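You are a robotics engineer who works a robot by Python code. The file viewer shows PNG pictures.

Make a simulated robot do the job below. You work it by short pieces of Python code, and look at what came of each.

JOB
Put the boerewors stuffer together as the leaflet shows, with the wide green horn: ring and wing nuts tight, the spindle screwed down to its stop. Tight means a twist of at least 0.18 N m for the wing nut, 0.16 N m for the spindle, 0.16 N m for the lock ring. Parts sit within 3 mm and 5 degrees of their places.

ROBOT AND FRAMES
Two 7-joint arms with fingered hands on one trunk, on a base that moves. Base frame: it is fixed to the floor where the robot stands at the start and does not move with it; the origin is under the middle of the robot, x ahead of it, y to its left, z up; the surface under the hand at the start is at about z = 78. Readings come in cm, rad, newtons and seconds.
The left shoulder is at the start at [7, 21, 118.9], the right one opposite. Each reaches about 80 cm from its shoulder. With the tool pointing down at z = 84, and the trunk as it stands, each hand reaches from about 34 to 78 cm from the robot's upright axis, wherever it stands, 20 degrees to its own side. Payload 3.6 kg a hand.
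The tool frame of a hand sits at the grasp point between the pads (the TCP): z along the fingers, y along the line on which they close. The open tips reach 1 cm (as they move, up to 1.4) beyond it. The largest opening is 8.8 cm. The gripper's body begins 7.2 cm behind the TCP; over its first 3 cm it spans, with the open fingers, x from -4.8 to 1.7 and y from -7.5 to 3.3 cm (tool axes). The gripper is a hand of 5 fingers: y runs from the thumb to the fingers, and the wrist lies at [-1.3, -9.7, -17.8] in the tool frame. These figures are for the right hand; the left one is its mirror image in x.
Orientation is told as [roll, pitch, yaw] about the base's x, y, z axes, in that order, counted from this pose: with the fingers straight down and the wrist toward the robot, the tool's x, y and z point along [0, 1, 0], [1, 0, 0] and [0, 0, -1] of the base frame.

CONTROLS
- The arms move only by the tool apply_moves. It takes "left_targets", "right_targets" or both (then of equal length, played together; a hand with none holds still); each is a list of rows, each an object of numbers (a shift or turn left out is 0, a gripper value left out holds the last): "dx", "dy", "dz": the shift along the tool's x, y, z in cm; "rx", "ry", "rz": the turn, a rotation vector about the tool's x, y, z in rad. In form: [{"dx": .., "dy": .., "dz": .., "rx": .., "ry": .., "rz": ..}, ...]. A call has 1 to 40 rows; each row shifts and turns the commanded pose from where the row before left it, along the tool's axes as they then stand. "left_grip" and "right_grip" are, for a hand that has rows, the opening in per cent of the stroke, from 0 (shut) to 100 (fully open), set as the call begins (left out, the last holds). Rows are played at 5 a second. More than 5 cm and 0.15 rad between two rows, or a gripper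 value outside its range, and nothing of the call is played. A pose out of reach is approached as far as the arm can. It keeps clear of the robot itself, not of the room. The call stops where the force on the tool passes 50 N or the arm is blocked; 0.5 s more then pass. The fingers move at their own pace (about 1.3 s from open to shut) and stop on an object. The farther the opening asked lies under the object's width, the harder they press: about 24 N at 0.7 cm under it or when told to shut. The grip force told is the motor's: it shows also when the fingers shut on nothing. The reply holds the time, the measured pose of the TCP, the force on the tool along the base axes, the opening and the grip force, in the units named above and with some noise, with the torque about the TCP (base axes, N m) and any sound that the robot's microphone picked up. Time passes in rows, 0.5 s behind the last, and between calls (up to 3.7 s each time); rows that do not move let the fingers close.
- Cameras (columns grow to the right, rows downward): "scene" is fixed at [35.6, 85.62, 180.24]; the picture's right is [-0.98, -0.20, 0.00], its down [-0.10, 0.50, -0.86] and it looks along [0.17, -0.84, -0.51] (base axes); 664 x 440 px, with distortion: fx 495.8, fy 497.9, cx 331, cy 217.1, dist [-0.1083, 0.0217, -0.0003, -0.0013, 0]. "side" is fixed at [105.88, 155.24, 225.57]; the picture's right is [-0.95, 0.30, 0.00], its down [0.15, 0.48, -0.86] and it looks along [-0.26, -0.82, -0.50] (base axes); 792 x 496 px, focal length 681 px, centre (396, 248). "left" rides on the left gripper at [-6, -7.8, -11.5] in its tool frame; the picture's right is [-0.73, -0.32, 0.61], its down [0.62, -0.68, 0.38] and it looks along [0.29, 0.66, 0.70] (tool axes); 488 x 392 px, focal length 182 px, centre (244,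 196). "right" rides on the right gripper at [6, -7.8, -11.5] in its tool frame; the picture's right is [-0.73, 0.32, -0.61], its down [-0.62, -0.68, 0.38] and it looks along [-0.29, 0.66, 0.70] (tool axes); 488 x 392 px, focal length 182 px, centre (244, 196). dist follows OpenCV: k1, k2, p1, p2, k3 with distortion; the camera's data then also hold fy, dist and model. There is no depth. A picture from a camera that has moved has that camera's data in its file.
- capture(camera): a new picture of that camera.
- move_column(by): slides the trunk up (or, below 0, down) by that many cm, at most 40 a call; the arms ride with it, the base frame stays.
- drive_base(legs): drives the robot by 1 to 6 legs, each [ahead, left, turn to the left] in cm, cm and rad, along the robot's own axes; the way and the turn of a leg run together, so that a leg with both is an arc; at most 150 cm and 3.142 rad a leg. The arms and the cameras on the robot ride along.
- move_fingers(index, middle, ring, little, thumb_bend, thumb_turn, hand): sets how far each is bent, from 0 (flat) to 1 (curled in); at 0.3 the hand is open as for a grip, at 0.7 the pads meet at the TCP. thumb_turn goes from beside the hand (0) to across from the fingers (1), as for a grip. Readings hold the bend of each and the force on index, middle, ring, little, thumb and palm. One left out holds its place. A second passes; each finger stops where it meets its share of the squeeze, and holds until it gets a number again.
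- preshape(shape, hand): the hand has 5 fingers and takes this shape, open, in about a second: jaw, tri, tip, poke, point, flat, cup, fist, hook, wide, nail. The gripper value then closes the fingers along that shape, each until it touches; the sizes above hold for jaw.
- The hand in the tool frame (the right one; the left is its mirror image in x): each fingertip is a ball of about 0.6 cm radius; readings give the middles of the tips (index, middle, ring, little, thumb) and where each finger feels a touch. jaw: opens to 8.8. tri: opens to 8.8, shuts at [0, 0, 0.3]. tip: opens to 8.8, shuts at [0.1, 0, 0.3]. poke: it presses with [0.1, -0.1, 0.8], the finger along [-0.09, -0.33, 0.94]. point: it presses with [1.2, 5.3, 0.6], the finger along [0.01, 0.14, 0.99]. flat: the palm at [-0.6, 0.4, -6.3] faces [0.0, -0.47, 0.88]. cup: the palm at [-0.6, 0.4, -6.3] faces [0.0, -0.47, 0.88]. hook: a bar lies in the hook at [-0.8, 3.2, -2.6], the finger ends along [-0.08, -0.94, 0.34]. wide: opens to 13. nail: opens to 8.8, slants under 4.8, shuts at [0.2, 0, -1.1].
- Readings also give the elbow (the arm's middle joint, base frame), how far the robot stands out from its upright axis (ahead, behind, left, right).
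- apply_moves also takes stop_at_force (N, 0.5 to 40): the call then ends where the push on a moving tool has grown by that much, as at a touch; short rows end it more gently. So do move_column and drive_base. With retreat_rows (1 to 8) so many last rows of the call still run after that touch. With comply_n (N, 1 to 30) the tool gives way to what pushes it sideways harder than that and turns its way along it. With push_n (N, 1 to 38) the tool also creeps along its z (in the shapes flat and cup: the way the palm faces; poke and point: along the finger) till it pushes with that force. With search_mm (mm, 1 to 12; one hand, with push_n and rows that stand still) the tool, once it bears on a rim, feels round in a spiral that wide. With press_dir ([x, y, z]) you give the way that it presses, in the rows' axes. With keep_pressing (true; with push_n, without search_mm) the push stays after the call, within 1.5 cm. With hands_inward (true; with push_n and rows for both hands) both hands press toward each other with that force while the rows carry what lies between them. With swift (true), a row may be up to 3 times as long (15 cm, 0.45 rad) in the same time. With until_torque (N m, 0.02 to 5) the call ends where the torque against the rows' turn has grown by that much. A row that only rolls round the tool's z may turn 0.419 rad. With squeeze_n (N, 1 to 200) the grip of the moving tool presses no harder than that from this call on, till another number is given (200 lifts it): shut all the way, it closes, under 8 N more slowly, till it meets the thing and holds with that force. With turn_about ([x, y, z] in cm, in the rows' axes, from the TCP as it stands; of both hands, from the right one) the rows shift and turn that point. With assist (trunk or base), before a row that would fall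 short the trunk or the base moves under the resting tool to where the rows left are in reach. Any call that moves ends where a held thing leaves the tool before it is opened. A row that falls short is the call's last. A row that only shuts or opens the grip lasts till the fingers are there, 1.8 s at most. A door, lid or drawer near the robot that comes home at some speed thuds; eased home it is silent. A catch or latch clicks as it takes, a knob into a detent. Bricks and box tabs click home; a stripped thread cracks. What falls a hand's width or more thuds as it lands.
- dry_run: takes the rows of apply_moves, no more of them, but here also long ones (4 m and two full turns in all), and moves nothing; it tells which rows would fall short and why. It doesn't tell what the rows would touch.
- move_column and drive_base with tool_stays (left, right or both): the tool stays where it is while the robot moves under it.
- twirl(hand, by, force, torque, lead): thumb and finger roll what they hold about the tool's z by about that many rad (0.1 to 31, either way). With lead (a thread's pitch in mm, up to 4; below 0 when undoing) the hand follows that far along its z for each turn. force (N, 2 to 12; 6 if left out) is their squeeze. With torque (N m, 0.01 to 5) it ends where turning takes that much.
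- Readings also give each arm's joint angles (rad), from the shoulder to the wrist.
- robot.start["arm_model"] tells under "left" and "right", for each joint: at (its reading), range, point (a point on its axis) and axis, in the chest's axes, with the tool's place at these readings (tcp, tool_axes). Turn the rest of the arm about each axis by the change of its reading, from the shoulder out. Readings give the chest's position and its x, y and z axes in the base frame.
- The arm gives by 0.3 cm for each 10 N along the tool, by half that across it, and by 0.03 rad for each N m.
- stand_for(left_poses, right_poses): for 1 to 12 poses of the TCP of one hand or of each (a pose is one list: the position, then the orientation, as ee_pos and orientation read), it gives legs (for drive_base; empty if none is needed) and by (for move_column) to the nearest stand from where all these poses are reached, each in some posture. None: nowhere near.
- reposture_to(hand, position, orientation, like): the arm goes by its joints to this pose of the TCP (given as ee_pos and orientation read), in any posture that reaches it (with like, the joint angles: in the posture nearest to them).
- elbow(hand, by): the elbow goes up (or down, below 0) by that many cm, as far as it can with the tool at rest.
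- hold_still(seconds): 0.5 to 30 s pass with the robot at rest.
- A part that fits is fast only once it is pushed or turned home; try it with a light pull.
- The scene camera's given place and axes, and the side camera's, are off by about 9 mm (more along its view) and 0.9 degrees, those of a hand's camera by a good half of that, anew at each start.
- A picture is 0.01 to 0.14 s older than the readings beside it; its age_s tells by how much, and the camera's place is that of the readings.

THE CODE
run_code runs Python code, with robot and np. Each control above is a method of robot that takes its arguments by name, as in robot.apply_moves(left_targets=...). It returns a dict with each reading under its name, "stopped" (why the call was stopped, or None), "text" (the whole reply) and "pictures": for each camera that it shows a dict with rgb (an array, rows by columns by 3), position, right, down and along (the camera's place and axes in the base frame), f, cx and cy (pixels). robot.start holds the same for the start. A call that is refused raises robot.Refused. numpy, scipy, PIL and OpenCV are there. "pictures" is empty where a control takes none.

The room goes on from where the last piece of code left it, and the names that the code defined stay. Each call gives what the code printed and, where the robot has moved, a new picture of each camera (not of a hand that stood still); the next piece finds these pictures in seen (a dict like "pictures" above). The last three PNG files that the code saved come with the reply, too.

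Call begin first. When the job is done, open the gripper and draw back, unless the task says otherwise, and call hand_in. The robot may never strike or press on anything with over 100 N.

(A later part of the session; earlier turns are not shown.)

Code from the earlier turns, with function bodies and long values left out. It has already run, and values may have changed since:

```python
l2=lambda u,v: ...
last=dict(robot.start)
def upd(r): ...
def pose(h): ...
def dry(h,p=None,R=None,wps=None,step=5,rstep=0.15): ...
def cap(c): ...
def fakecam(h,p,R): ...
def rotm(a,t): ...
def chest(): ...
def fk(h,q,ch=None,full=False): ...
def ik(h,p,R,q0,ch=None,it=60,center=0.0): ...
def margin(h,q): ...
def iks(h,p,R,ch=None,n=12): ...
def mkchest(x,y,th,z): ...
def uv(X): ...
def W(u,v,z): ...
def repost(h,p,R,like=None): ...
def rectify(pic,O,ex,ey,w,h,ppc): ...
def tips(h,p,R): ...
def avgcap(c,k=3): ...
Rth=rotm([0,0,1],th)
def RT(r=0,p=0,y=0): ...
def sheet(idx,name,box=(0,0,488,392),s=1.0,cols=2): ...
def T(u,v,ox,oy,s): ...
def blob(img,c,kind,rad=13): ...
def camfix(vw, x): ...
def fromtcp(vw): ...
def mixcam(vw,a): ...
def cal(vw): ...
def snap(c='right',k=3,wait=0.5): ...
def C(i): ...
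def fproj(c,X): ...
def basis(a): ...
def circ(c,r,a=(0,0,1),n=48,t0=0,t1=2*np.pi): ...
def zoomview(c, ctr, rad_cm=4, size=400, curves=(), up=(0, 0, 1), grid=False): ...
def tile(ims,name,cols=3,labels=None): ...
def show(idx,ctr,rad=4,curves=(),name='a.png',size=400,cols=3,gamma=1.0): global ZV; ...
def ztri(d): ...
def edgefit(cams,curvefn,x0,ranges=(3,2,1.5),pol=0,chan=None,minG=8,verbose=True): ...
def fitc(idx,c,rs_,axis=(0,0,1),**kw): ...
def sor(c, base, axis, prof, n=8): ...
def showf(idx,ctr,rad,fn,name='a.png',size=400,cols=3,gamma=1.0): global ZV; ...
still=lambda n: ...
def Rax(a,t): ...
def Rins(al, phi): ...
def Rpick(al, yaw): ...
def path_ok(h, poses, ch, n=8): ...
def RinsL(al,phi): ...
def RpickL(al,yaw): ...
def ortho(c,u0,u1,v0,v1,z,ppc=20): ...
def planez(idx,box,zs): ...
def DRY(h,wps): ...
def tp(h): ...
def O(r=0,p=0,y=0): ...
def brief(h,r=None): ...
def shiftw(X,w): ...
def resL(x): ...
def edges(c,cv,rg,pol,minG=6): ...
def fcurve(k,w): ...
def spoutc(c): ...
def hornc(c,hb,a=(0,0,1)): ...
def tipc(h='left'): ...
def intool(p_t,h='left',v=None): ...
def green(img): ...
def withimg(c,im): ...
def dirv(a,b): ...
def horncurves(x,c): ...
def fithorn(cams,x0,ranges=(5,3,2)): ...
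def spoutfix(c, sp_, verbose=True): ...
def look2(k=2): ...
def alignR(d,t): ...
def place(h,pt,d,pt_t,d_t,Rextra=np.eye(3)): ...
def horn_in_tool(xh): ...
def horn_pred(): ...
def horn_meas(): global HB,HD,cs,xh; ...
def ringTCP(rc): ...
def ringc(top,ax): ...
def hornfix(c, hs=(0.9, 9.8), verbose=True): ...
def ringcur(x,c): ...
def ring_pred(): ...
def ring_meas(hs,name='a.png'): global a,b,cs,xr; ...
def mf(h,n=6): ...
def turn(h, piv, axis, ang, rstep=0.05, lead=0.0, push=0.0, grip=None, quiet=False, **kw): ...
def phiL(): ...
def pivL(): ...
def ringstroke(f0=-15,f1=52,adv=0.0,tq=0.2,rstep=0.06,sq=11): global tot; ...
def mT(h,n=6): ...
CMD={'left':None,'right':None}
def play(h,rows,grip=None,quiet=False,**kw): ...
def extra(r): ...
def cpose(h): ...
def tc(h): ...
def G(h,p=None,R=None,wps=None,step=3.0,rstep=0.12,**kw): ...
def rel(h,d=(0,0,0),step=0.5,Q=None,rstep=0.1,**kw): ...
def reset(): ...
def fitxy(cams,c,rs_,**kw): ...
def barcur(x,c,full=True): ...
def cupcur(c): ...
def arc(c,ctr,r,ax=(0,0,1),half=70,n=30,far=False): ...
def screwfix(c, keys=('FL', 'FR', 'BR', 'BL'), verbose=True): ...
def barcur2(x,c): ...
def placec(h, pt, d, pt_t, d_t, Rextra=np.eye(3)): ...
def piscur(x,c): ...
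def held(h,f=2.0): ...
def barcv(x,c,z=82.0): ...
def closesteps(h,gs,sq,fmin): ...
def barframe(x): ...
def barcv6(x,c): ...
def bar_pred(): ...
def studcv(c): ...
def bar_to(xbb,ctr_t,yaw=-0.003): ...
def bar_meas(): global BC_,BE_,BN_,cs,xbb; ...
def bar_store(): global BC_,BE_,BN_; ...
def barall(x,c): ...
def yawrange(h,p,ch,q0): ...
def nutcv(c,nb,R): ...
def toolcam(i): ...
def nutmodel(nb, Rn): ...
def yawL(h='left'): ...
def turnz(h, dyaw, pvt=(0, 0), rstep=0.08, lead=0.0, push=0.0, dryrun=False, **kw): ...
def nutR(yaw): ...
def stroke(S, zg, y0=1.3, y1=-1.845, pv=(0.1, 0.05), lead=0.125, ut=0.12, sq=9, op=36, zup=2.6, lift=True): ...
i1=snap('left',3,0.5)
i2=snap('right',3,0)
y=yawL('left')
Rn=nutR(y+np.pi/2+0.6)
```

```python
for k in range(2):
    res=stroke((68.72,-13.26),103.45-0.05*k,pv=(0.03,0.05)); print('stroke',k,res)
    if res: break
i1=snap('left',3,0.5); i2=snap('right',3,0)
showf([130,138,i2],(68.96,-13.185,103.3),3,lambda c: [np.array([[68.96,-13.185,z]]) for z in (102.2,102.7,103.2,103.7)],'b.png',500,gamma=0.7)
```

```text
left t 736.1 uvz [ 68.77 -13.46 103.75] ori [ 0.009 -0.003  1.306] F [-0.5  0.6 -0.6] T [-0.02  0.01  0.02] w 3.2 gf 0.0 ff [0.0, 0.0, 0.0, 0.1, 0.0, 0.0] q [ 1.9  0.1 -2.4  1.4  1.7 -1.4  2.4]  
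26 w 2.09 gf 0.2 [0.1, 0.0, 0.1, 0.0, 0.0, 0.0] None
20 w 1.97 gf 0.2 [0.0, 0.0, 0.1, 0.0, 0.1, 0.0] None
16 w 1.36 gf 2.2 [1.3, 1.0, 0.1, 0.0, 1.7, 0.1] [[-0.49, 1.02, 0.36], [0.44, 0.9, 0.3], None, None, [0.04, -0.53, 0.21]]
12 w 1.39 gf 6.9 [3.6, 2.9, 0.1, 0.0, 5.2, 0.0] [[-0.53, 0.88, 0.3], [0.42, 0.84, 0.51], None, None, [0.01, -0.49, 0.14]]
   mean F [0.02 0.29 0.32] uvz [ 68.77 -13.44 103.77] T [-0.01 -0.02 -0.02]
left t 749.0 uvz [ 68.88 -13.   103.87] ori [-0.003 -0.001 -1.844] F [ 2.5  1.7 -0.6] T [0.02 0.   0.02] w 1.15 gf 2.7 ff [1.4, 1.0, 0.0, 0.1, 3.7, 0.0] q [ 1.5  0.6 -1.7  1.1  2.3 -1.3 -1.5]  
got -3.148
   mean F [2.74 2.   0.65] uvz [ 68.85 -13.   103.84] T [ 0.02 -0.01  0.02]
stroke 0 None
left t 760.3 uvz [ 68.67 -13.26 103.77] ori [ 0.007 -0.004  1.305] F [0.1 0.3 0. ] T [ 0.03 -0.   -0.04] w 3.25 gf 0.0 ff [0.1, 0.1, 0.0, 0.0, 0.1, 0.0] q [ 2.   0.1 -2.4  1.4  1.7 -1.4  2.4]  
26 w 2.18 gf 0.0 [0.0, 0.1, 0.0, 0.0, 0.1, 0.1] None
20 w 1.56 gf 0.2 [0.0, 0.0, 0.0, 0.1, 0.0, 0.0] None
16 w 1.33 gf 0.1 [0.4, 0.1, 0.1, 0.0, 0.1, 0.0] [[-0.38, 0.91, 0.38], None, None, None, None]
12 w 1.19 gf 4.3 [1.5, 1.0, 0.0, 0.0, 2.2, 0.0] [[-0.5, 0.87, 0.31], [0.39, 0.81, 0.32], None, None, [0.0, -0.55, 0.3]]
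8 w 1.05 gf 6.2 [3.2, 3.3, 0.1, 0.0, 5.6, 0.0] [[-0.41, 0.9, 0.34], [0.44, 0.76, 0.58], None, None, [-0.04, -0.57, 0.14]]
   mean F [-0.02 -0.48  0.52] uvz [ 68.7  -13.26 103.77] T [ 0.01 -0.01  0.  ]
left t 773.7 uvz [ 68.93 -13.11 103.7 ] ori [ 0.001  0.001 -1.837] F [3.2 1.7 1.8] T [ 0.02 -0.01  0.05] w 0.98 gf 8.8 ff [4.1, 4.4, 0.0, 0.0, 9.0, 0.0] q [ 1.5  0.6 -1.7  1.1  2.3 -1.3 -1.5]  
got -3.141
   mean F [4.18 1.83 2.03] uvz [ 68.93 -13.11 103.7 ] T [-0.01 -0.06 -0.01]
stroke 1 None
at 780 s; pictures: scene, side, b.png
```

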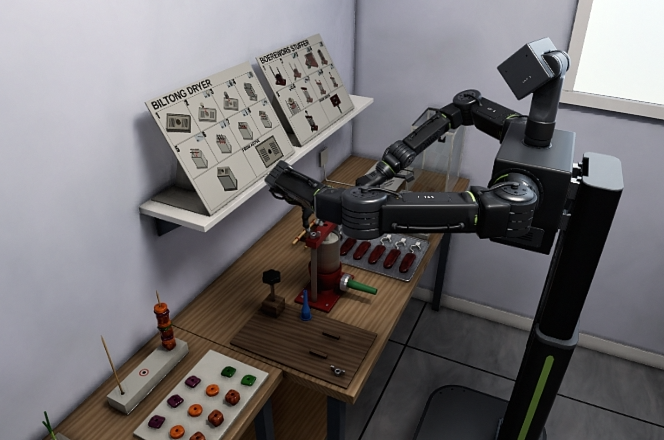

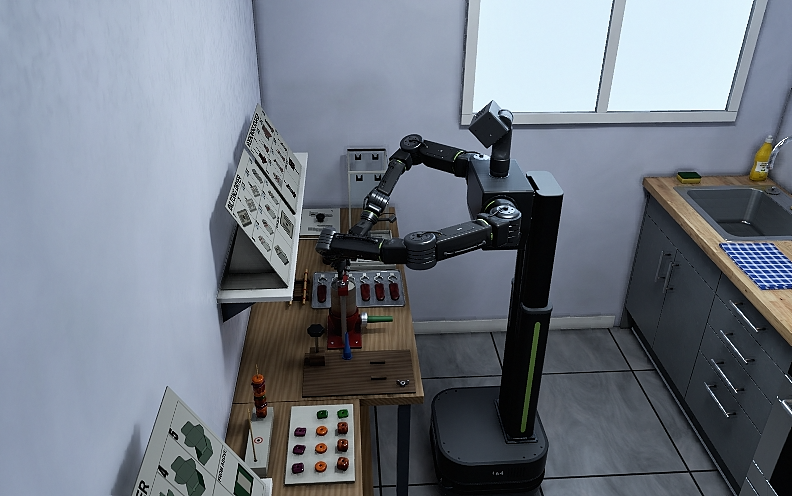

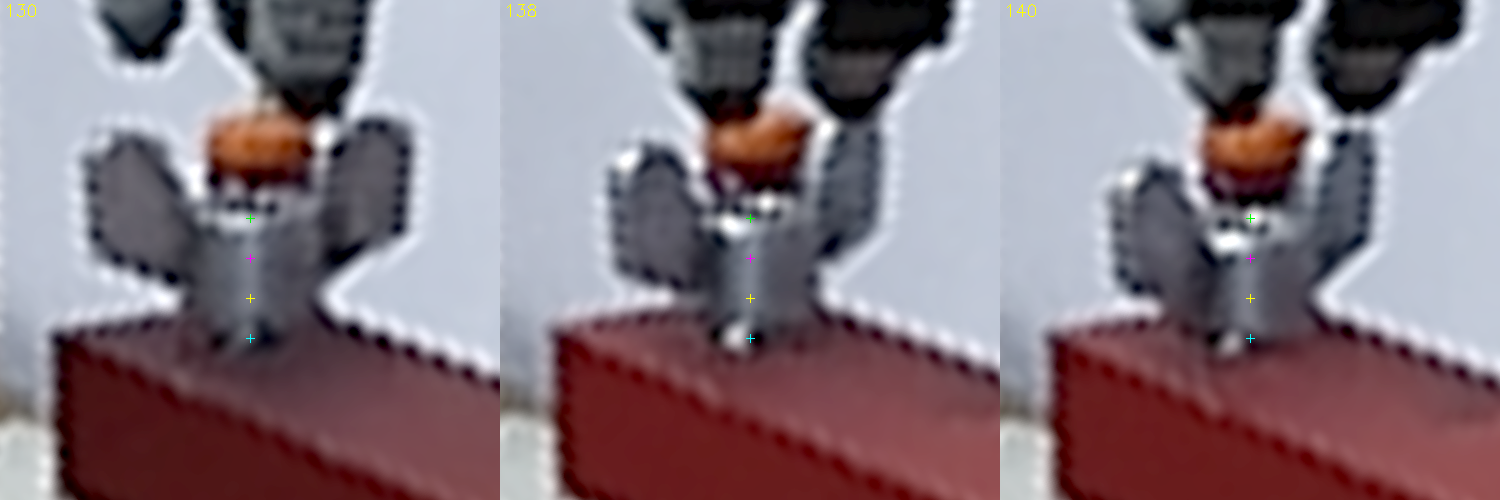

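```python
for k in range(2):
    res=stroke((68.76,-13.22),103.05-0.05*k,pv=(0.03,0.05),zup=2.8); print('stroke',k,res)
    if res: break
i1=snap('left',3,0.5); i2=snap('right',3,0)
showf([130,140,i2],(68.96,-13.185,103.3),3,lambda c: [np.array([[68.96,-13.185,z]]) for z in (102.2,102.7,103.2,103.7)],'b.png',500,gamma=0.7)
```

```text
left t 785.9 uvz [ 68.78 -13.4  103.59] ori [ 0.005 -0.006  1.3  ] F [-0.3 -0.5  0.4] T [-0.02 -0.01 -0.02] w 3.2 gf 0.1 ff [0.0, 0.0, 0.0, 0.1, 0.0, 0.0] q [ 2.   0.1 -2.4  1.4  1.7 -1.4  2.4]  
26 w 2.24 gf 0.2 [0.0, 0.0, 0.1, 0.1, 0.0, 0.0] None
20 w 1.89 gf 0.1 [0.1, 0.1, 0.0, 0.0, 0.1, 0.0] None
16 w 1.34 gf 2.4 [2.1, 0.5, 0.0, 0.1, 1.3, 0.1] [[-0.51, 0.86, 0.42], [0.22, 0.89, 0.34], None, None, [-0.03, -0.63, 0.22]]
12 w 1.39 gf 5.7 [3.3, 1.7, 0.0, 0.0, 3.8, 0.0] [[-0.47, 0.93, 0.43], [0.47, 0.96, 0.42], None, None, [0.02, -0.62, 0.17]]
8 w 1.38 gf 6.5 [3.2, 1.8, 0.1, 0.0, 3.8, 0.1] [[-0.44, 0.86, 0.38], [0.37, 0.87, 0.33], None, None, [-0.06, -0.63, 0.17]]
4 w 1.38 gf 5.8 [3.3, 1.7, 0.0, 0.0, 3.8, 0.0] [[-0.48, 0.9, 0.43], [0.38, 0.9, 0.37], None, None, [0.04, -0.61, 0.19]]
   mean F [0.72 0.42 0.3 ] uvz [ 68.79 -13.38 103.58] T [ 0.   -0.01 -0.01]
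left t 800.4 uvz [ 68.9  -13.02 103.55] ori [-0.005 -0.003 -1.839] F [4.  2.9 0.6] T [-0.   -0.04  0.06] w 1.2 gf 9.0 ff [3.3, 3.5, 0.1, 0.1, 8.7, 0.1] q [ 1.5  0.6 -1.6  1.1  2.2 -1.3 -1.5]  
got -3.139
   mean F [4.61 2.33 0.09] uvz [ 68.9  -13.02 103.55] T [ 0.03 -0.    0.01]
stroke 0 None
left t 812.3 uvz [ 68.64 -13.29 103.51] ori [ 0.004 -0.003  1.305] F [0.3 0.7 0. ] T [0.05 0.01 0.  ] w 3.12 gf 0.1 ff [0.1, 0.0, 0.1, 0.1, 0.0, 0.1] q [ 2.   0.1 -2.4  1.4  1.7 -1.4  2.4]  
26 w 1.98 gf 0.0 [0.1, 0.1, 0.0, 0.0, 0.1, 0.0] None
20 w 1.66 gf 0.0 [0.0, 0.1, 0.1, 0.1, 0.0, 0.0] None
16 w 1.39 gf 0.1 [0.1, 0.1, 0.0, 0.0, 0.1, 0.0] None
12 w 1.22 gf 7.9 [2.9, 4.2, 0.0, 0.0, 6.0, 0.0] [[-0.44, 0.83, 0.32], [0.44, 0.68, 0.7], None, None, [-0.1, -0.74, 0.24]]
   mean F [ 0.08 -0.24 -0.14] uvz [ 68.63 -13.3  103.48] T [0.01 0.   0.02]
left t 825.3 uvz [ 68.85 -13.11 103.42] ori [-0.002 -0.005 -1.839] F [ 3.3 -0.4  0.5] T [0.01 0.02 0.05] w 1.16 gf 5.5 ff [2.8, 3.2, 0.1, 0.0, 6.0, 0.0] q [ 1.5  0.6 -1.6  1.1  2.2 -1.3 -1.5]  
got -3.145
   mean F [3.   0.36 0.38] uvz [ 68.83 -13.13 103.46] T [-0.02 -0.01 -0.02]
stroke 1 None
at 831 s; pictures: scene, side, b.png
```

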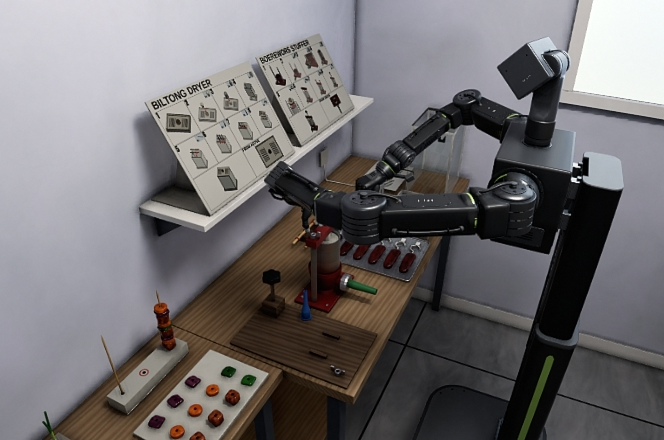

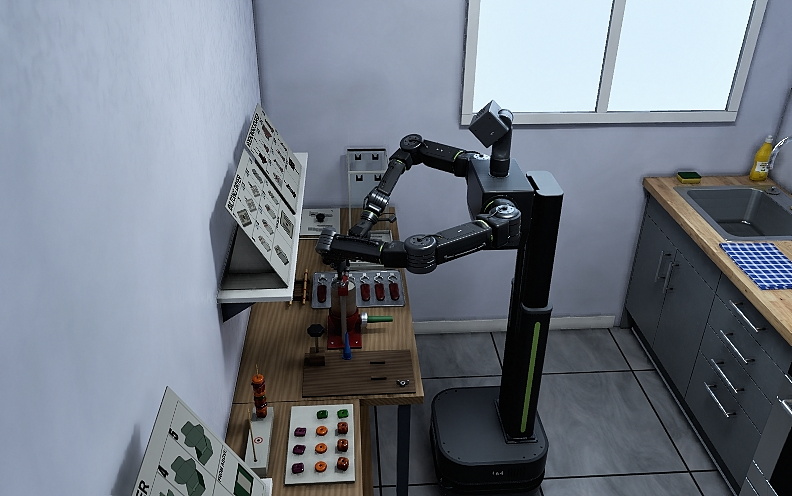

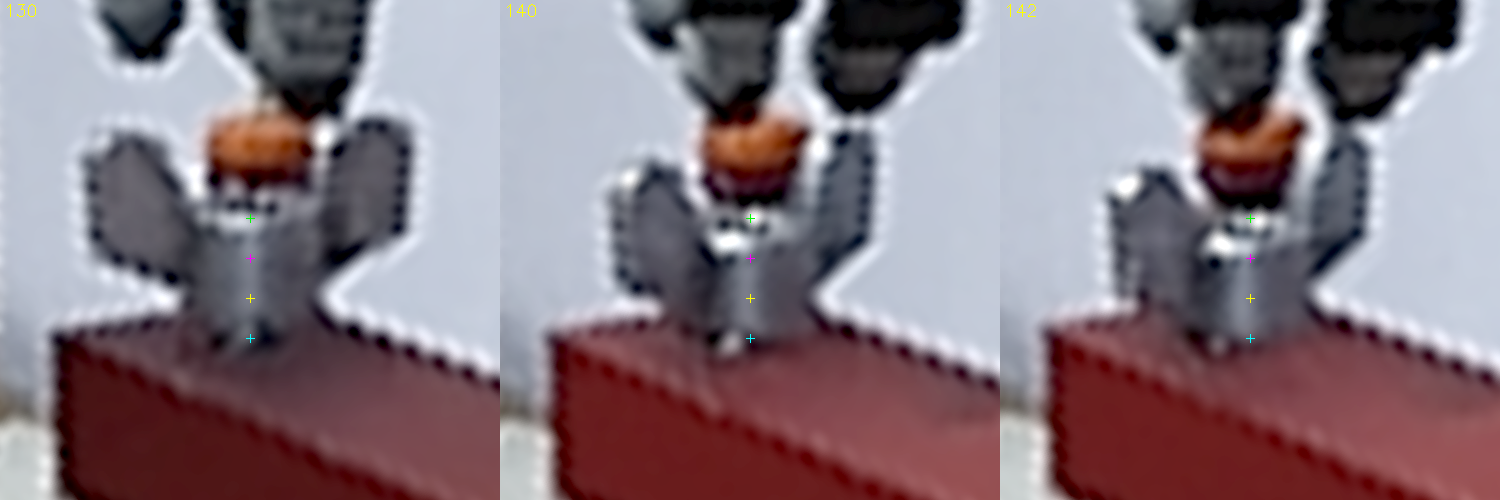

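```python
CMD['left']=None
for k in range(2):
    CMD['left']=None
    res=stroke((68.72,-13.22),103.3,pv=(0.03,0.05),zup=2.8); print('stroke',k,res)
    if res: break
i1=snap('left',3,0.5); i2=snap('right',3,0)
showf([130,142,i2],(68.96,-13.185,103.3),3,lambda c: [np.array([[68.96,-13.185,z]]) for z in (102.2,102.7,103.2,103.7)],'b.png',500,gamma=0.7)
```

```text
left t 837.4 uvz [ 68.71 -13.32 103.38] ori [ 0.006 -0.002  1.296] F [ 0.4 -0.8 -0.8] T [-0.    0.01  0.  ] w 3.0 gf 0.0 ff [0.0, 0.1, 0.0, 0.0, 0.1, 0.0] q [ 2.   0.1 -2.4  1.4  1.7 -1.4  2.4]  
26 w 2.52 gf 0.0 [0.0, 0.1, 0.1, 0.0, 0.1, 0.0] None
20 w 1.66 gf 0.0 [0.3, 0.0, 0.0, 0.1, 0.0, 0.0] [[-0.98, 1.49, 0.87], None, None, None, None]
16 w 1.61 gf 0.1 [0.8, 0.0, 0.0, 0.0, 0.1, 0.0] [[-0.52, 0.89, 0.29], None, None, None, None]
12 w 1.23 gf 6.6 [3.5, 3.7, 0.0, 0.0, 4.5, 0.0] [[-0.59, 0.96, 0.35], [0.43, 0.78, 0.61], None, None, [0.01, -0.58, 0.2]]
8 w 1.41 gf 7.7 [3.9, 3.6, 0.1, 0.1, 5.0, 0.1] [[-0.55, 0.89, 0.3], [0.31, 0.71, 0.6], None, None, [-0.06, -0.59, 0.27]]
4 w 1.42 gf 7.7 [3.8, 3.6, 0.0, 0.0, 5.0, 0.0] [[-0.59, 0.96, 0.35], [0.39, 0.77, 0.58], None, None, [0.0, -0.63, 0.18]]
   mean F [-0.52  1.22  0.  ] uvz [ 68.83 -13.24 103.34] T [0.   0.   0.02]
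left t 852.9 uvz [ 69.   -13.09 103.32] ori [ 0.003  0.    -1.847] F [ 4.9  1.5 -0.5] T [-0.03  0.    0.02] w 1.28 gf 9.6 ff [3.2, 3.8, 0.0, 0.0, 7.7, 0.0] q [ 1.5  0.6 -1.6  1.1  2.2 -1.3 -1.5]  
got -3.143
   mean F [5.74 0.78 0.09] uvz [ 69.04 -13.11 103.32] T [-0.02 -0.01  0.  ]
stroke 0 None
left t 865.1 uvz [ 68.63 -13.4  103.36] ori [-0.003 -0.003  1.301] F [ 0.7 -0.   0.6] T [ 0.01 -0.04  0.01] w 3.1 gf 0.0 ff [0.1, 0.1, 0.0, 0.1, 0.2, 0.0] q [ 1.9  0.1 -2.4  1.4  1.7 -1.4  2.4]  
26 w 2.25 gf 0.0 [0.0, 0.1, 0.0, 0.0, 0.0, 0.0] None
20 w 1.71 gf 0.0 [0.5, 0.1, 0.0, 0.0, 0.0, 0.0] [[-0.57, 1.53, 0.78], None, None, None, None]
16 w 1.33 gf 0.0 [1.2, 0.0, 0.1, 0.0, 0.0, 0.0] [[-0.4, 0.98, 0.46], None, None, None, None]
12 w 1.09 gf 3.7 [3.3, 1.5, 0.0, 0.0, 3.2, 0.0] [[-0.55, 1.05, 0.42], [0.38, 0.79, 0.45], None, None, [0.11, -0.65, 0.29]]
8 w 1.1 gf 6.4 [4.3, 2.9, 0.0, 0.0, 5.1, 0.0] [[-0.51, 1.0, 0.35], [0.4, 0.82, 0.53], None, None, [-0.03, -0.61, 0.14]]
   mean F [0.45 0.85 0.66] uvz [ 68.69 -13.15 103.34] T [ 0.03 -0.03  0.02]
left t 878.1 uvz [ 68.87 -12.92 103.38] ori [ 0.019 -0.005 -1.475] F [ 2.7 -1.2 -0.1] T [0.02 0.01 0.07] w 1.07 gf 6.9 ff [4.6, 3.0, 0.0, 0.0, 5.6, 0.0] q [ 1.5  0.7 -1.7  1.3  2.1 -1.  -1.1] STOP stopped in row 29 (left hand): the torque grew by the amount asked; the commanded pose is now the measured one
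got -2.777
   mean F [ 2.14  0.37 -0.08] uvz [ 68.89 -12.93 103.36] T [-0.   -0.04  0.04]
stroke 1 torque
at 879 s; pictures: scene, left, side, b.png
```

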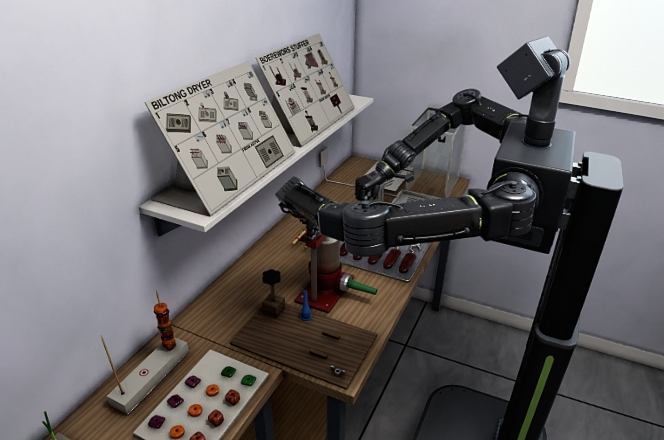

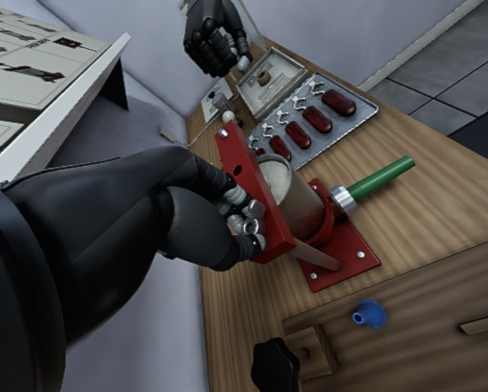

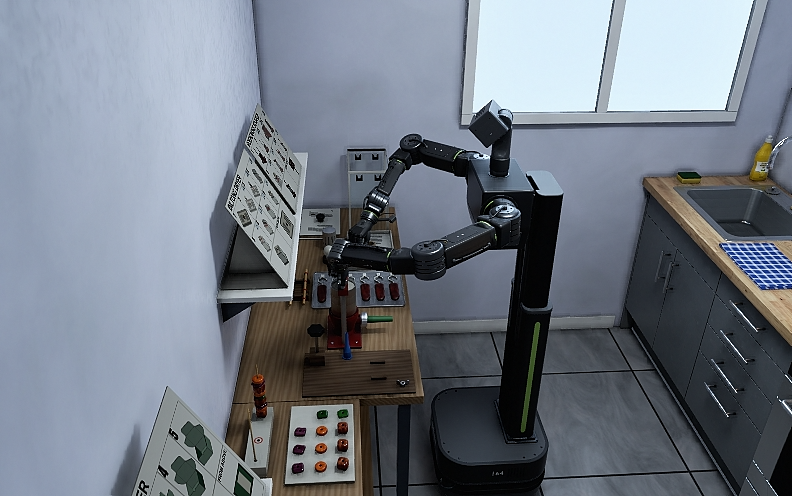

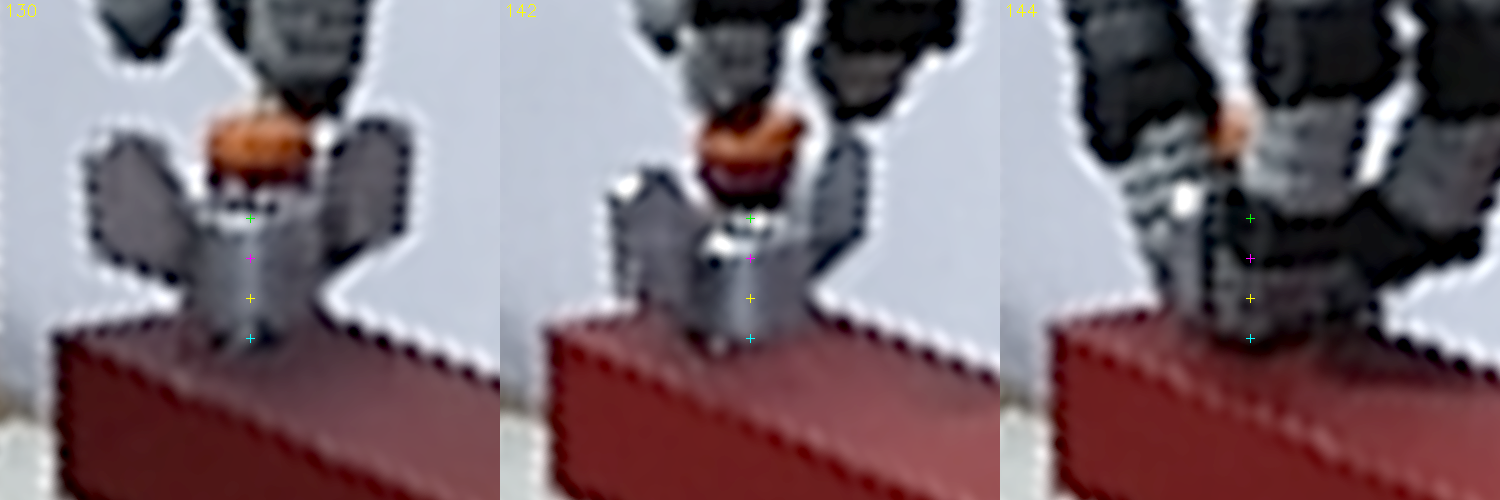

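```python
def mT2(h,n=5):
    Ts=[];Fs=[]
    for i in range(n):
        upd(robot.hold_still(seconds=0.5)); Ts.append(Rth.T@last[h+'_wrist_torque']); Fs.append(Rth.T@last[h+'_force'])
    T=np.mean(Ts,0);F=np.mean(Fs,0)
    print('yaw %.3f'%yawL(h),'T',T.round(3),'sd',np.std(Ts,0)[2].round(3),'F',F.round(1),'w',last[h+'_grip_width'],last[h+'_finger forces']); return T,F
mT2('left')
for k in range(4):
    r=turnz('left',-0.09,(0.03,0.05),rstep=0.03,quiet=True)
    T,F=mT2('left')
    if T[2]>0.2: break
```

```text
yaw -1.472 T [-0.009 -0.023  0.062] sd 0.007 F [1.8 0.5 0.2] w 1.07 [5.0, 4.1, 0.0, 0.0, 7.9, 0.0]
yaw -1.559 T [-0.015 -0.049  0.088] sd 0.017 F [3.9 0.5 0.6] w 1.05 [4.5, 9.6, 0.0, 0.1, 8.3, 0.1]
yaw -1.651 T [ 0.011 -0.053  0.092] sd 0.012 F [5.4 0.5 0.2] w 1.04 [5.1, 9.5, 0.1, 0.0, 8.6, 0.0]
yaw -1.739 T [-0.012 -0.028  0.04 ] sd 0.03 F [ 6.   0.7 -0.4] w 1.06 [4.5, 5.8, 0.1, 0.0, 8.3, 0.0]
yaw -1.827 T [-0.002 -0.027  0.068] sd 0.012 F [ 7.4 -0.4 -0.3] w 1.05 [5.6, 6.6, 0.0, 0.0, 8.3, 0.1]
at 897 s; pictures: scene, left, side
```

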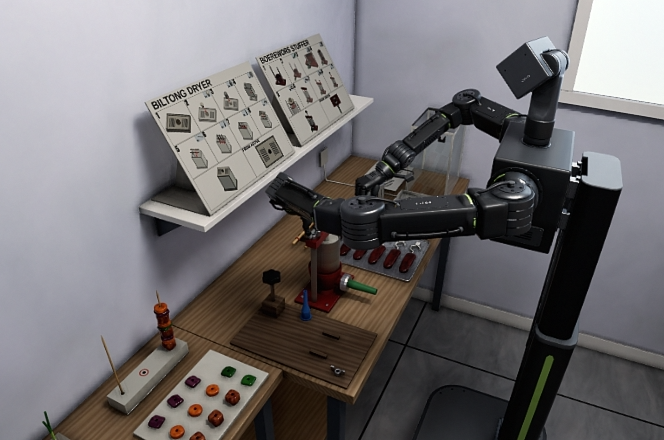

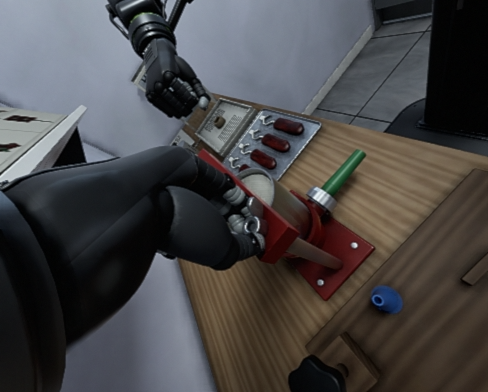

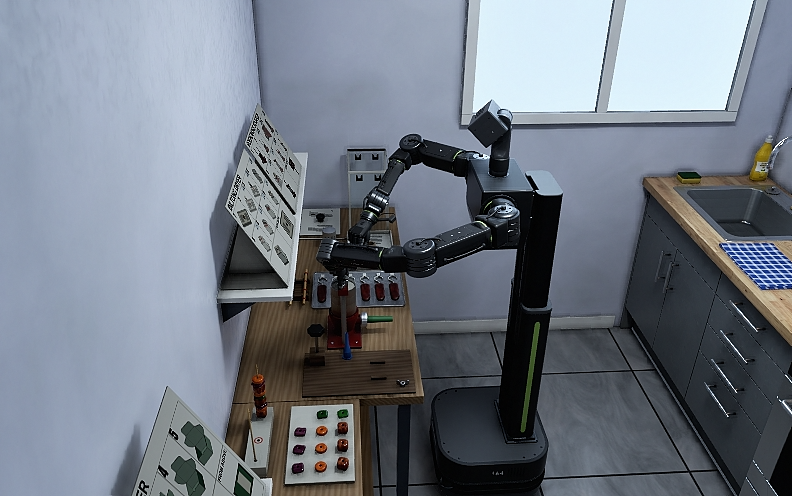

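```python
i0=snap('left',3,0)
r=play('left',still(4),grip=36,quiet=True)
r=rel('left',(0,0,2.8),step=0.6,stop_at_force=4)
i1=snap('left',3,0.5); i2=snap('right',3,0)
y=yawL('left');print(y);Rn=nutR(y+np.pi/2+0.6)
showf([i0,i1,i2],(68.96,-13.185,103.3),3,lambda c: nutmodel(np.array((68.96,-13.185,102.25)),Rn),'a.png',500,gamma=0.7)
showf([130,142,i2],(68.96,-13.185,103.3),3,lambda c: [np.array([[68.96,-13.185,z]]) for z in (102.2,102.7,103.2,103.7)],'b.png',500,gamma=0.7)
```

```text
left t 901.0 uvz [ 68.96 -13.06 106.3 ] ori [ 0.017  0.    -1.83 ] F [ 0.1 -0.3  0.3] T [-0.02 -0.    0.  ] w 3.23 gf 0.0 ff [0.0, 0.1, 0.0, 0.0, 0.0, 0.1] q [ 1.5  0.6 -1.6  1.1  2.2 -1.3 -1.4]  
-1.83
at 902 s; pictures: scene, left, side, a.png, b.png
```

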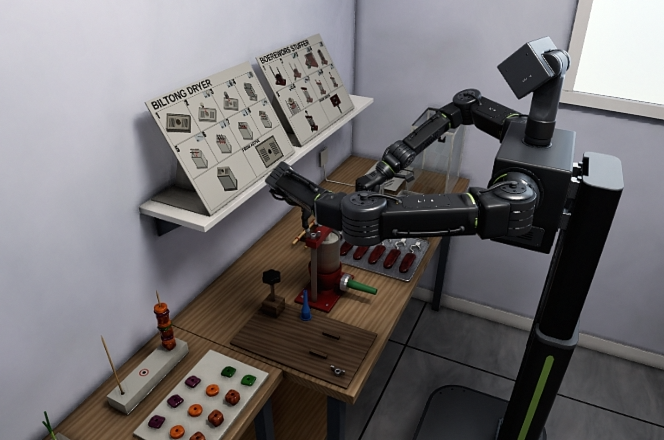

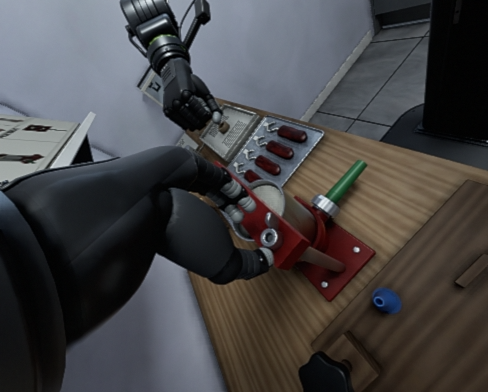

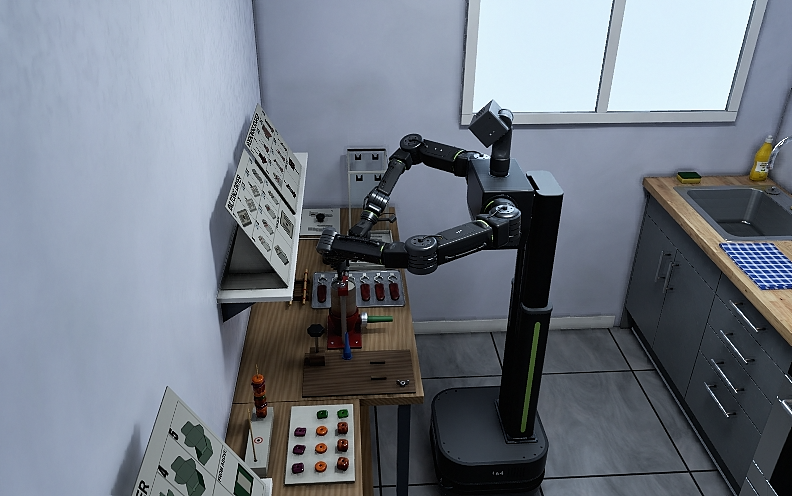

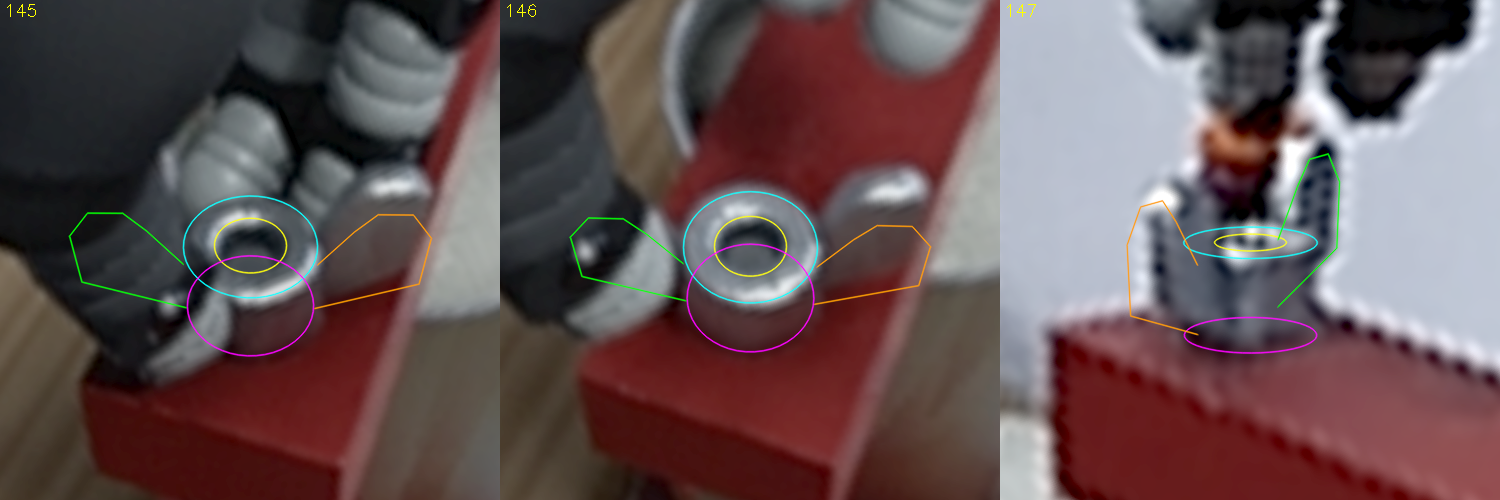

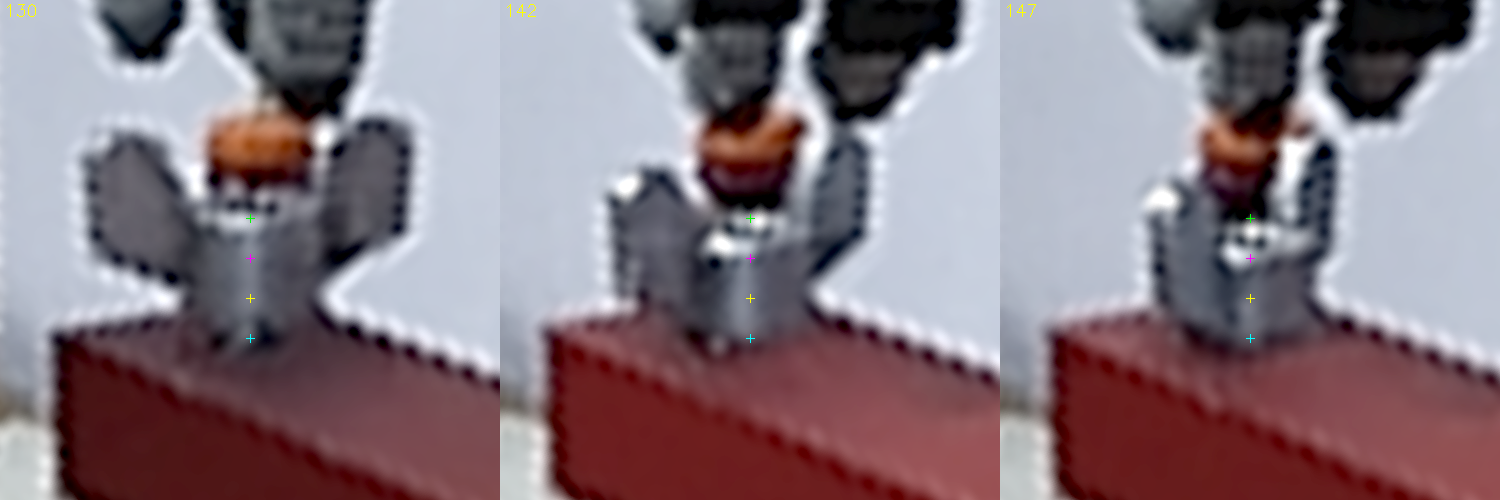

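```python
print([ (j['range']) for j in robot.start['arm_model']['left']['joints']] if 'joints' in robot.start['arm_model']['left'] else robot.start['arm_model']['left'].keys())
for k,ph in enumerate((0.45,0.6,0.75)):
    showf([146,147],(68.96,-13.185,103.3),3,lambda c: nutmodel(np.array((68.96,-13.185,102.25)),nutR(ph)),'a%d.png'%k,400,gamma=0.7)
```

```text
dict_keys(['at', 'range', 'point', 'axis', 'slides', 'tcp', 'tool_axes'])
at 902 s; pictures: a0.png, a1.png, a2.png
```

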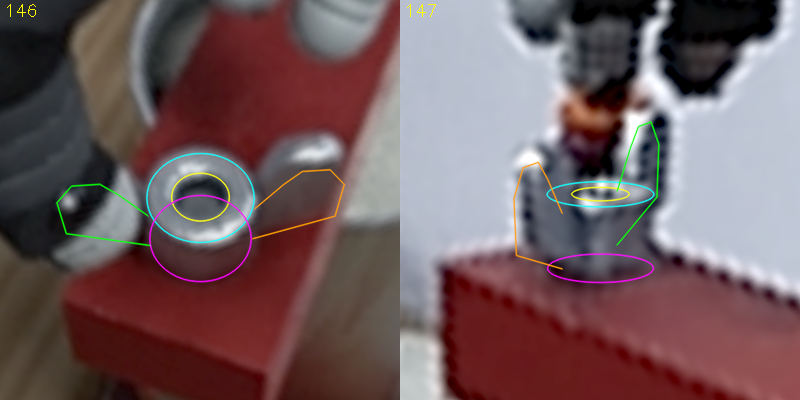

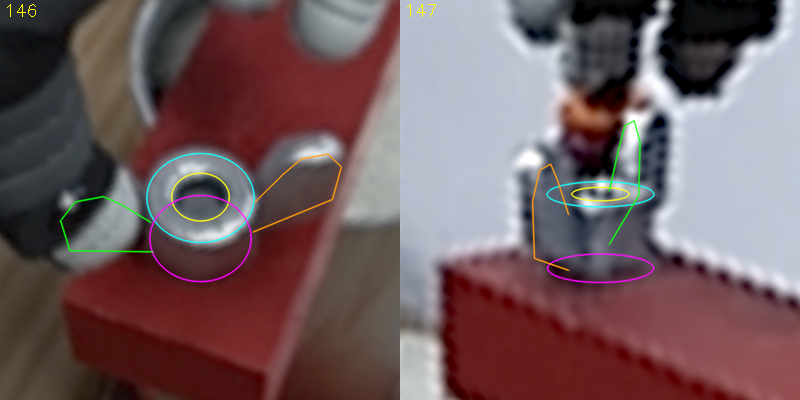

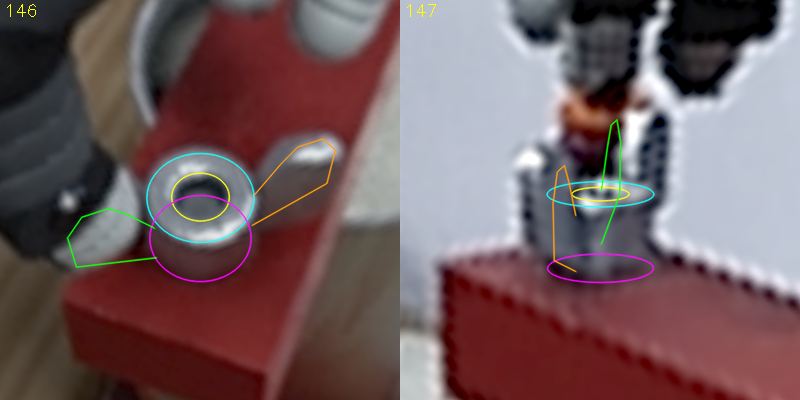

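```python
h='left'; CMD[h]=None
r=turnz(h,1.36-yawL(h),(0.03,0.05),rstep=0.2,grip=46,quiet=True)
G(h,(68.72,-13.24,tc(h)[0][2]),O(0,0,1.36))
r=G(h,(68.72,-13.24,103.3),O(0,0,1.36),step=0.4,stop_at_force=3)
if not r['stopped']:
    closesteps(h,(34,28,22,18,14,10,6),20,12)
    mT2(h)
i1=snap('left',3,0); i2=snap('right',3,0)
showf([i1,i2],(68.96,-13.185,103.3),3,lambda c: nutmodel(np.array((68.96,-13.185,102.25)),nutR(0.47))+tipc(),'a.png',500,gamma=0.7)
print(last['left_fingertips'])
```

```text
left t 906.1 uvz [ 68.74 -13.36 106.07] ori [ 0.004 -0.002  1.357] F [-0.9  0.8  0.7] T [-0.03  0.    0.01] w 4.0 gf 0.0 ff [0.0, 0.0, 0.0, 0.0, 0.1, 0.1] q [ 2.   0.1 -2.4  1.4  1.8 -1.4  2.4]  
left t 908.0 uvz [ 68.67 -13.34 103.32] ori [ 0.004 -0.002  1.357] F [-0.1 -0.4  2.4] T [-0.08  0.03  0.  ] w 4.0 gf 0.0 ff [0.1, 0.1, 0.0, 0.0, 2.3, 0.1] q [ 1.9  0.1 -2.4  1.4  1.7 -1.4  2.4]  
34 w 2.9 gf 0.0 [0.1, 0.0, 0.0, 0.0, 4.7, 0.1] [None, None, None, None, [-0.25, -2.61, 1.0]]
28 w 2.37 gf 0.1 [2.3, 0.1, 0.0, 0.0, 2.2, 0.0] [[-0.84, 1.87, 1.01], None, None, None, [-0.26, -2.16, 1.01]]
22 w 1.91 gf 0.8 [3.2, 0.0, 0.0, 0.0, 0.9, 0.0] [[-0.95, 1.26, 0.71], None, None, None, [-0.26, -1.65, 0.98]]
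18 w 1.68 gf 3.7 [5.3, 0.0, 0.1, 0.0, 1.0, 0.1] [[-0.91, 1.21, 0.67], None, None, None, [-0.13, -0.74, 0.2]]
14 w 1.36 gf 5.1 [7.9, 0.0, 0.0, 0.1, 3.6, 0.0] [[-0.8, 1.06, 0.64], None, None, None, [-0.2, -0.7, 0.2]]
10 w 1.08 gf 8.4 [10.2, 1.6, 0.0, 0.0, 9.1, 0.1] [[-0.82, 1.07, 0.5], [0.25, 0.59, 0.35], None, None, [-0.25, -0.63, 0.23]]
6 w 0.84 gf 12.9 [12.0, 8.1, 0.0, 0.0, 13.2, 0.0] [[-0.67, 0.98, 0.42], [0.43, 0.41, 0.56], None, None, [-0.12, -0.47, 0.13]]
yaw 1.359 T [ 0.042 -0.004  0.028] sd 0.026 F [-4.8 -0.3  4.8] w 0.88 [13.0, 5.2, 0.1, 0.0, 12.3, 0.0]
[[-0.77, 1.24, 0.29], [0.67, 0.7, 0.19], [2.18, -0.41, -5.46], [3.1, -0.53, -5.91], [-0.02, -0.87, 0.21]]
at 920 s; pictures: scene, left, side, a.png
```

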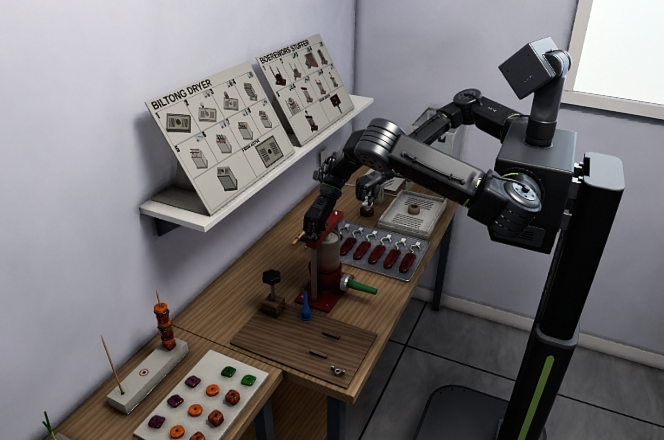

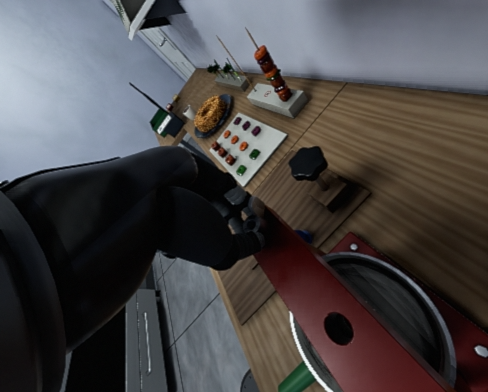

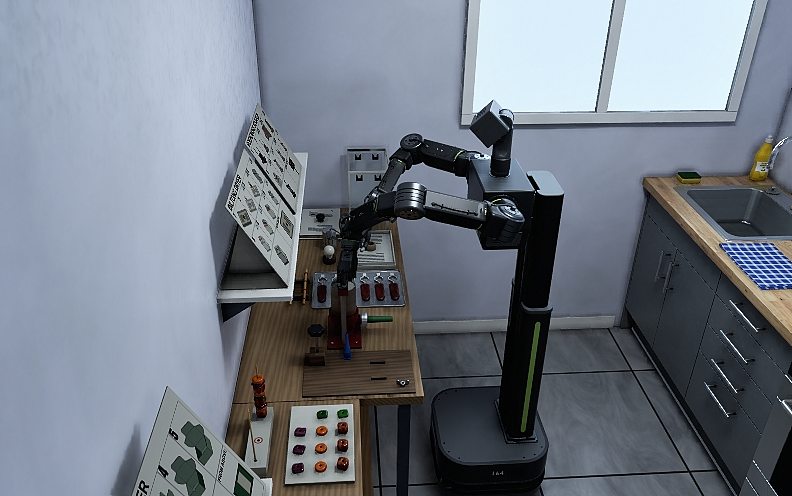

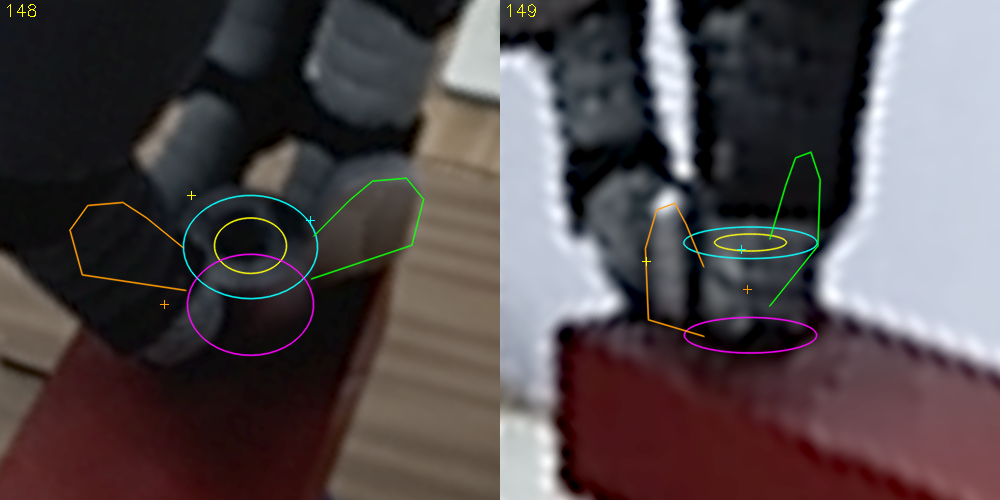

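```python
rel(h,(-0.05,0,0.1),quiet=True); mT2(h)
for k in range(10):
    r=turnz('left',-0.06,(0.03,0.05),rstep=0.03,quiet=True)
    T,F=mT2('left',4); print('    ',last.get('left_touch'))
    if T[2]>0.2 or r['stopped'] or np.linalg.norm(F)>20: break
i1=snap('left',3,0); i2=snap('right',3,0)
showf([i1,i2],(68.96,-13.185,103.3),3,lambda c: nutmodel(np.array((68.96,-13.185,102.25)),nutR(0.47))+tipc(),'a.png',500,gamma=0.7)
print(last['left_fingertips'])
```

```text
yaw 1.359 T [ 0.028 -0.016  0.   ] sd 0.024 F [-2.2 -0.3  2.3] w 0.84 [11.0, 0.5, 0.0, 0.0, 10.8, 0.1]
yaw 1.304 T [0.014 0.006 0.068] sd 0.028 F [-3.6  0.5  1.6] w 0.84 [11.6, 0.3, 0.0, 0.1, 10.8, 0.0]
     [[-0.77, 1.03, 0.31], [0.33, 0.59, 0.29], None, None, [-0.23, -0.55, 0.2]]
yaw 1.239 T [0.01  0.01  0.038] sd 0.035 F [-3.9  1.2  2.2] w 0.91 [11.4, 5.3, 0.0, 0.0, 10.6, 0.0]
     [[-0.65, 1.07, 0.41], [0.38, 0.48, 0.55], None, None, [-0.2, -0.57, 0.23]]
yaw 1.188 T [0.034 0.008 0.092] sd 0.038 F [-3.3  0.6  1.5] w 0.85 [12.0, 1.4, 0.0, 0.0, 11.5, 0.0]
     [[-0.73, 0.93, 0.44], [0.38, 0.63, 0.28], None, None, [0.01, -0.51, 0.21]]
yaw 1.125 T [0.019 0.017 0.122] sd 0.019 F [-4.8  0.1  1.8] w 0.81 [9.6, 2.7, 0.0, 0.0, 10.5, 0.1]
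     [[-0.72, 1.03, 0.42], [0.43, 0.65, 0.52], None, None, [0.04, -0.59, 0.2]]
yaw 1.064 T [0.029 0.02  0.12 ] sd 0.01 F [-4.   2.3 -0.2] w 0.77 [11.0, 0.9, 0.0, 0.1, 9.6, 0.1]
     [[-0.81, 0.99, 0.3], [0.25, 0.58, 0.31], None, None, [0.03, -0.61, 0.27]]
yaw 1.004 T [ 0.013 -0.023  0.153] sd 0.013 F [-3.3  2.6  2.8] w 0.78 [11.5, 0.9, 0.0, 0.0, 9.4, 0.0]
     [[-0.76, 0.94, 0.35], [0.35, 0.65, 0.23], None, None, [0.06, -0.46, 0.21]]
yaw 0.945 T [0.034 0.021 0.148] sd 0.015 F [-4.6  2.2  1.6] w 0.75 [9.3, 3.7, 0.0, 0.1, 10.4, 0.0]
     [[-0.81, 1.01, 0.27], [0.44, 0.53, 0.6], None, None, [-0.01, -0.59, 0.15]]
yaw 0.888 T [0.046 0.021 0.152] sd 0.022 F [-2.3  2.2  0.8] w 0.87 [13.1, 2.9, 0.1, 0.0, 11.4, 0.0]
     [[-0.83, 1.06, 0.37], [0.31, 0.62, 0.5], None, None, [0.11, -0.58, 0.19]]
yaw 0.825 T [ 0.049 -0.032  0.208] sd 0.016 F [-2.7  4.4  2.2] w 0.87 [15.5, 3.4, 0.1, 0.0, 12.0, 0.0]
     [[-0.74, 1.13, 0.46], [0.36, 0.59, 0.52], None, None, [-0.02, -0.59, 0.19]]
[[-0.62, 1.08, 0.33], [0.68, 0.83, 0.22], [2.18, -0.41, -5.46], [3.1, -0.53, -5.91], [-0.12, -0.83, 0.21]]
at 949 s; pictures: scene, left, side, a.png
```

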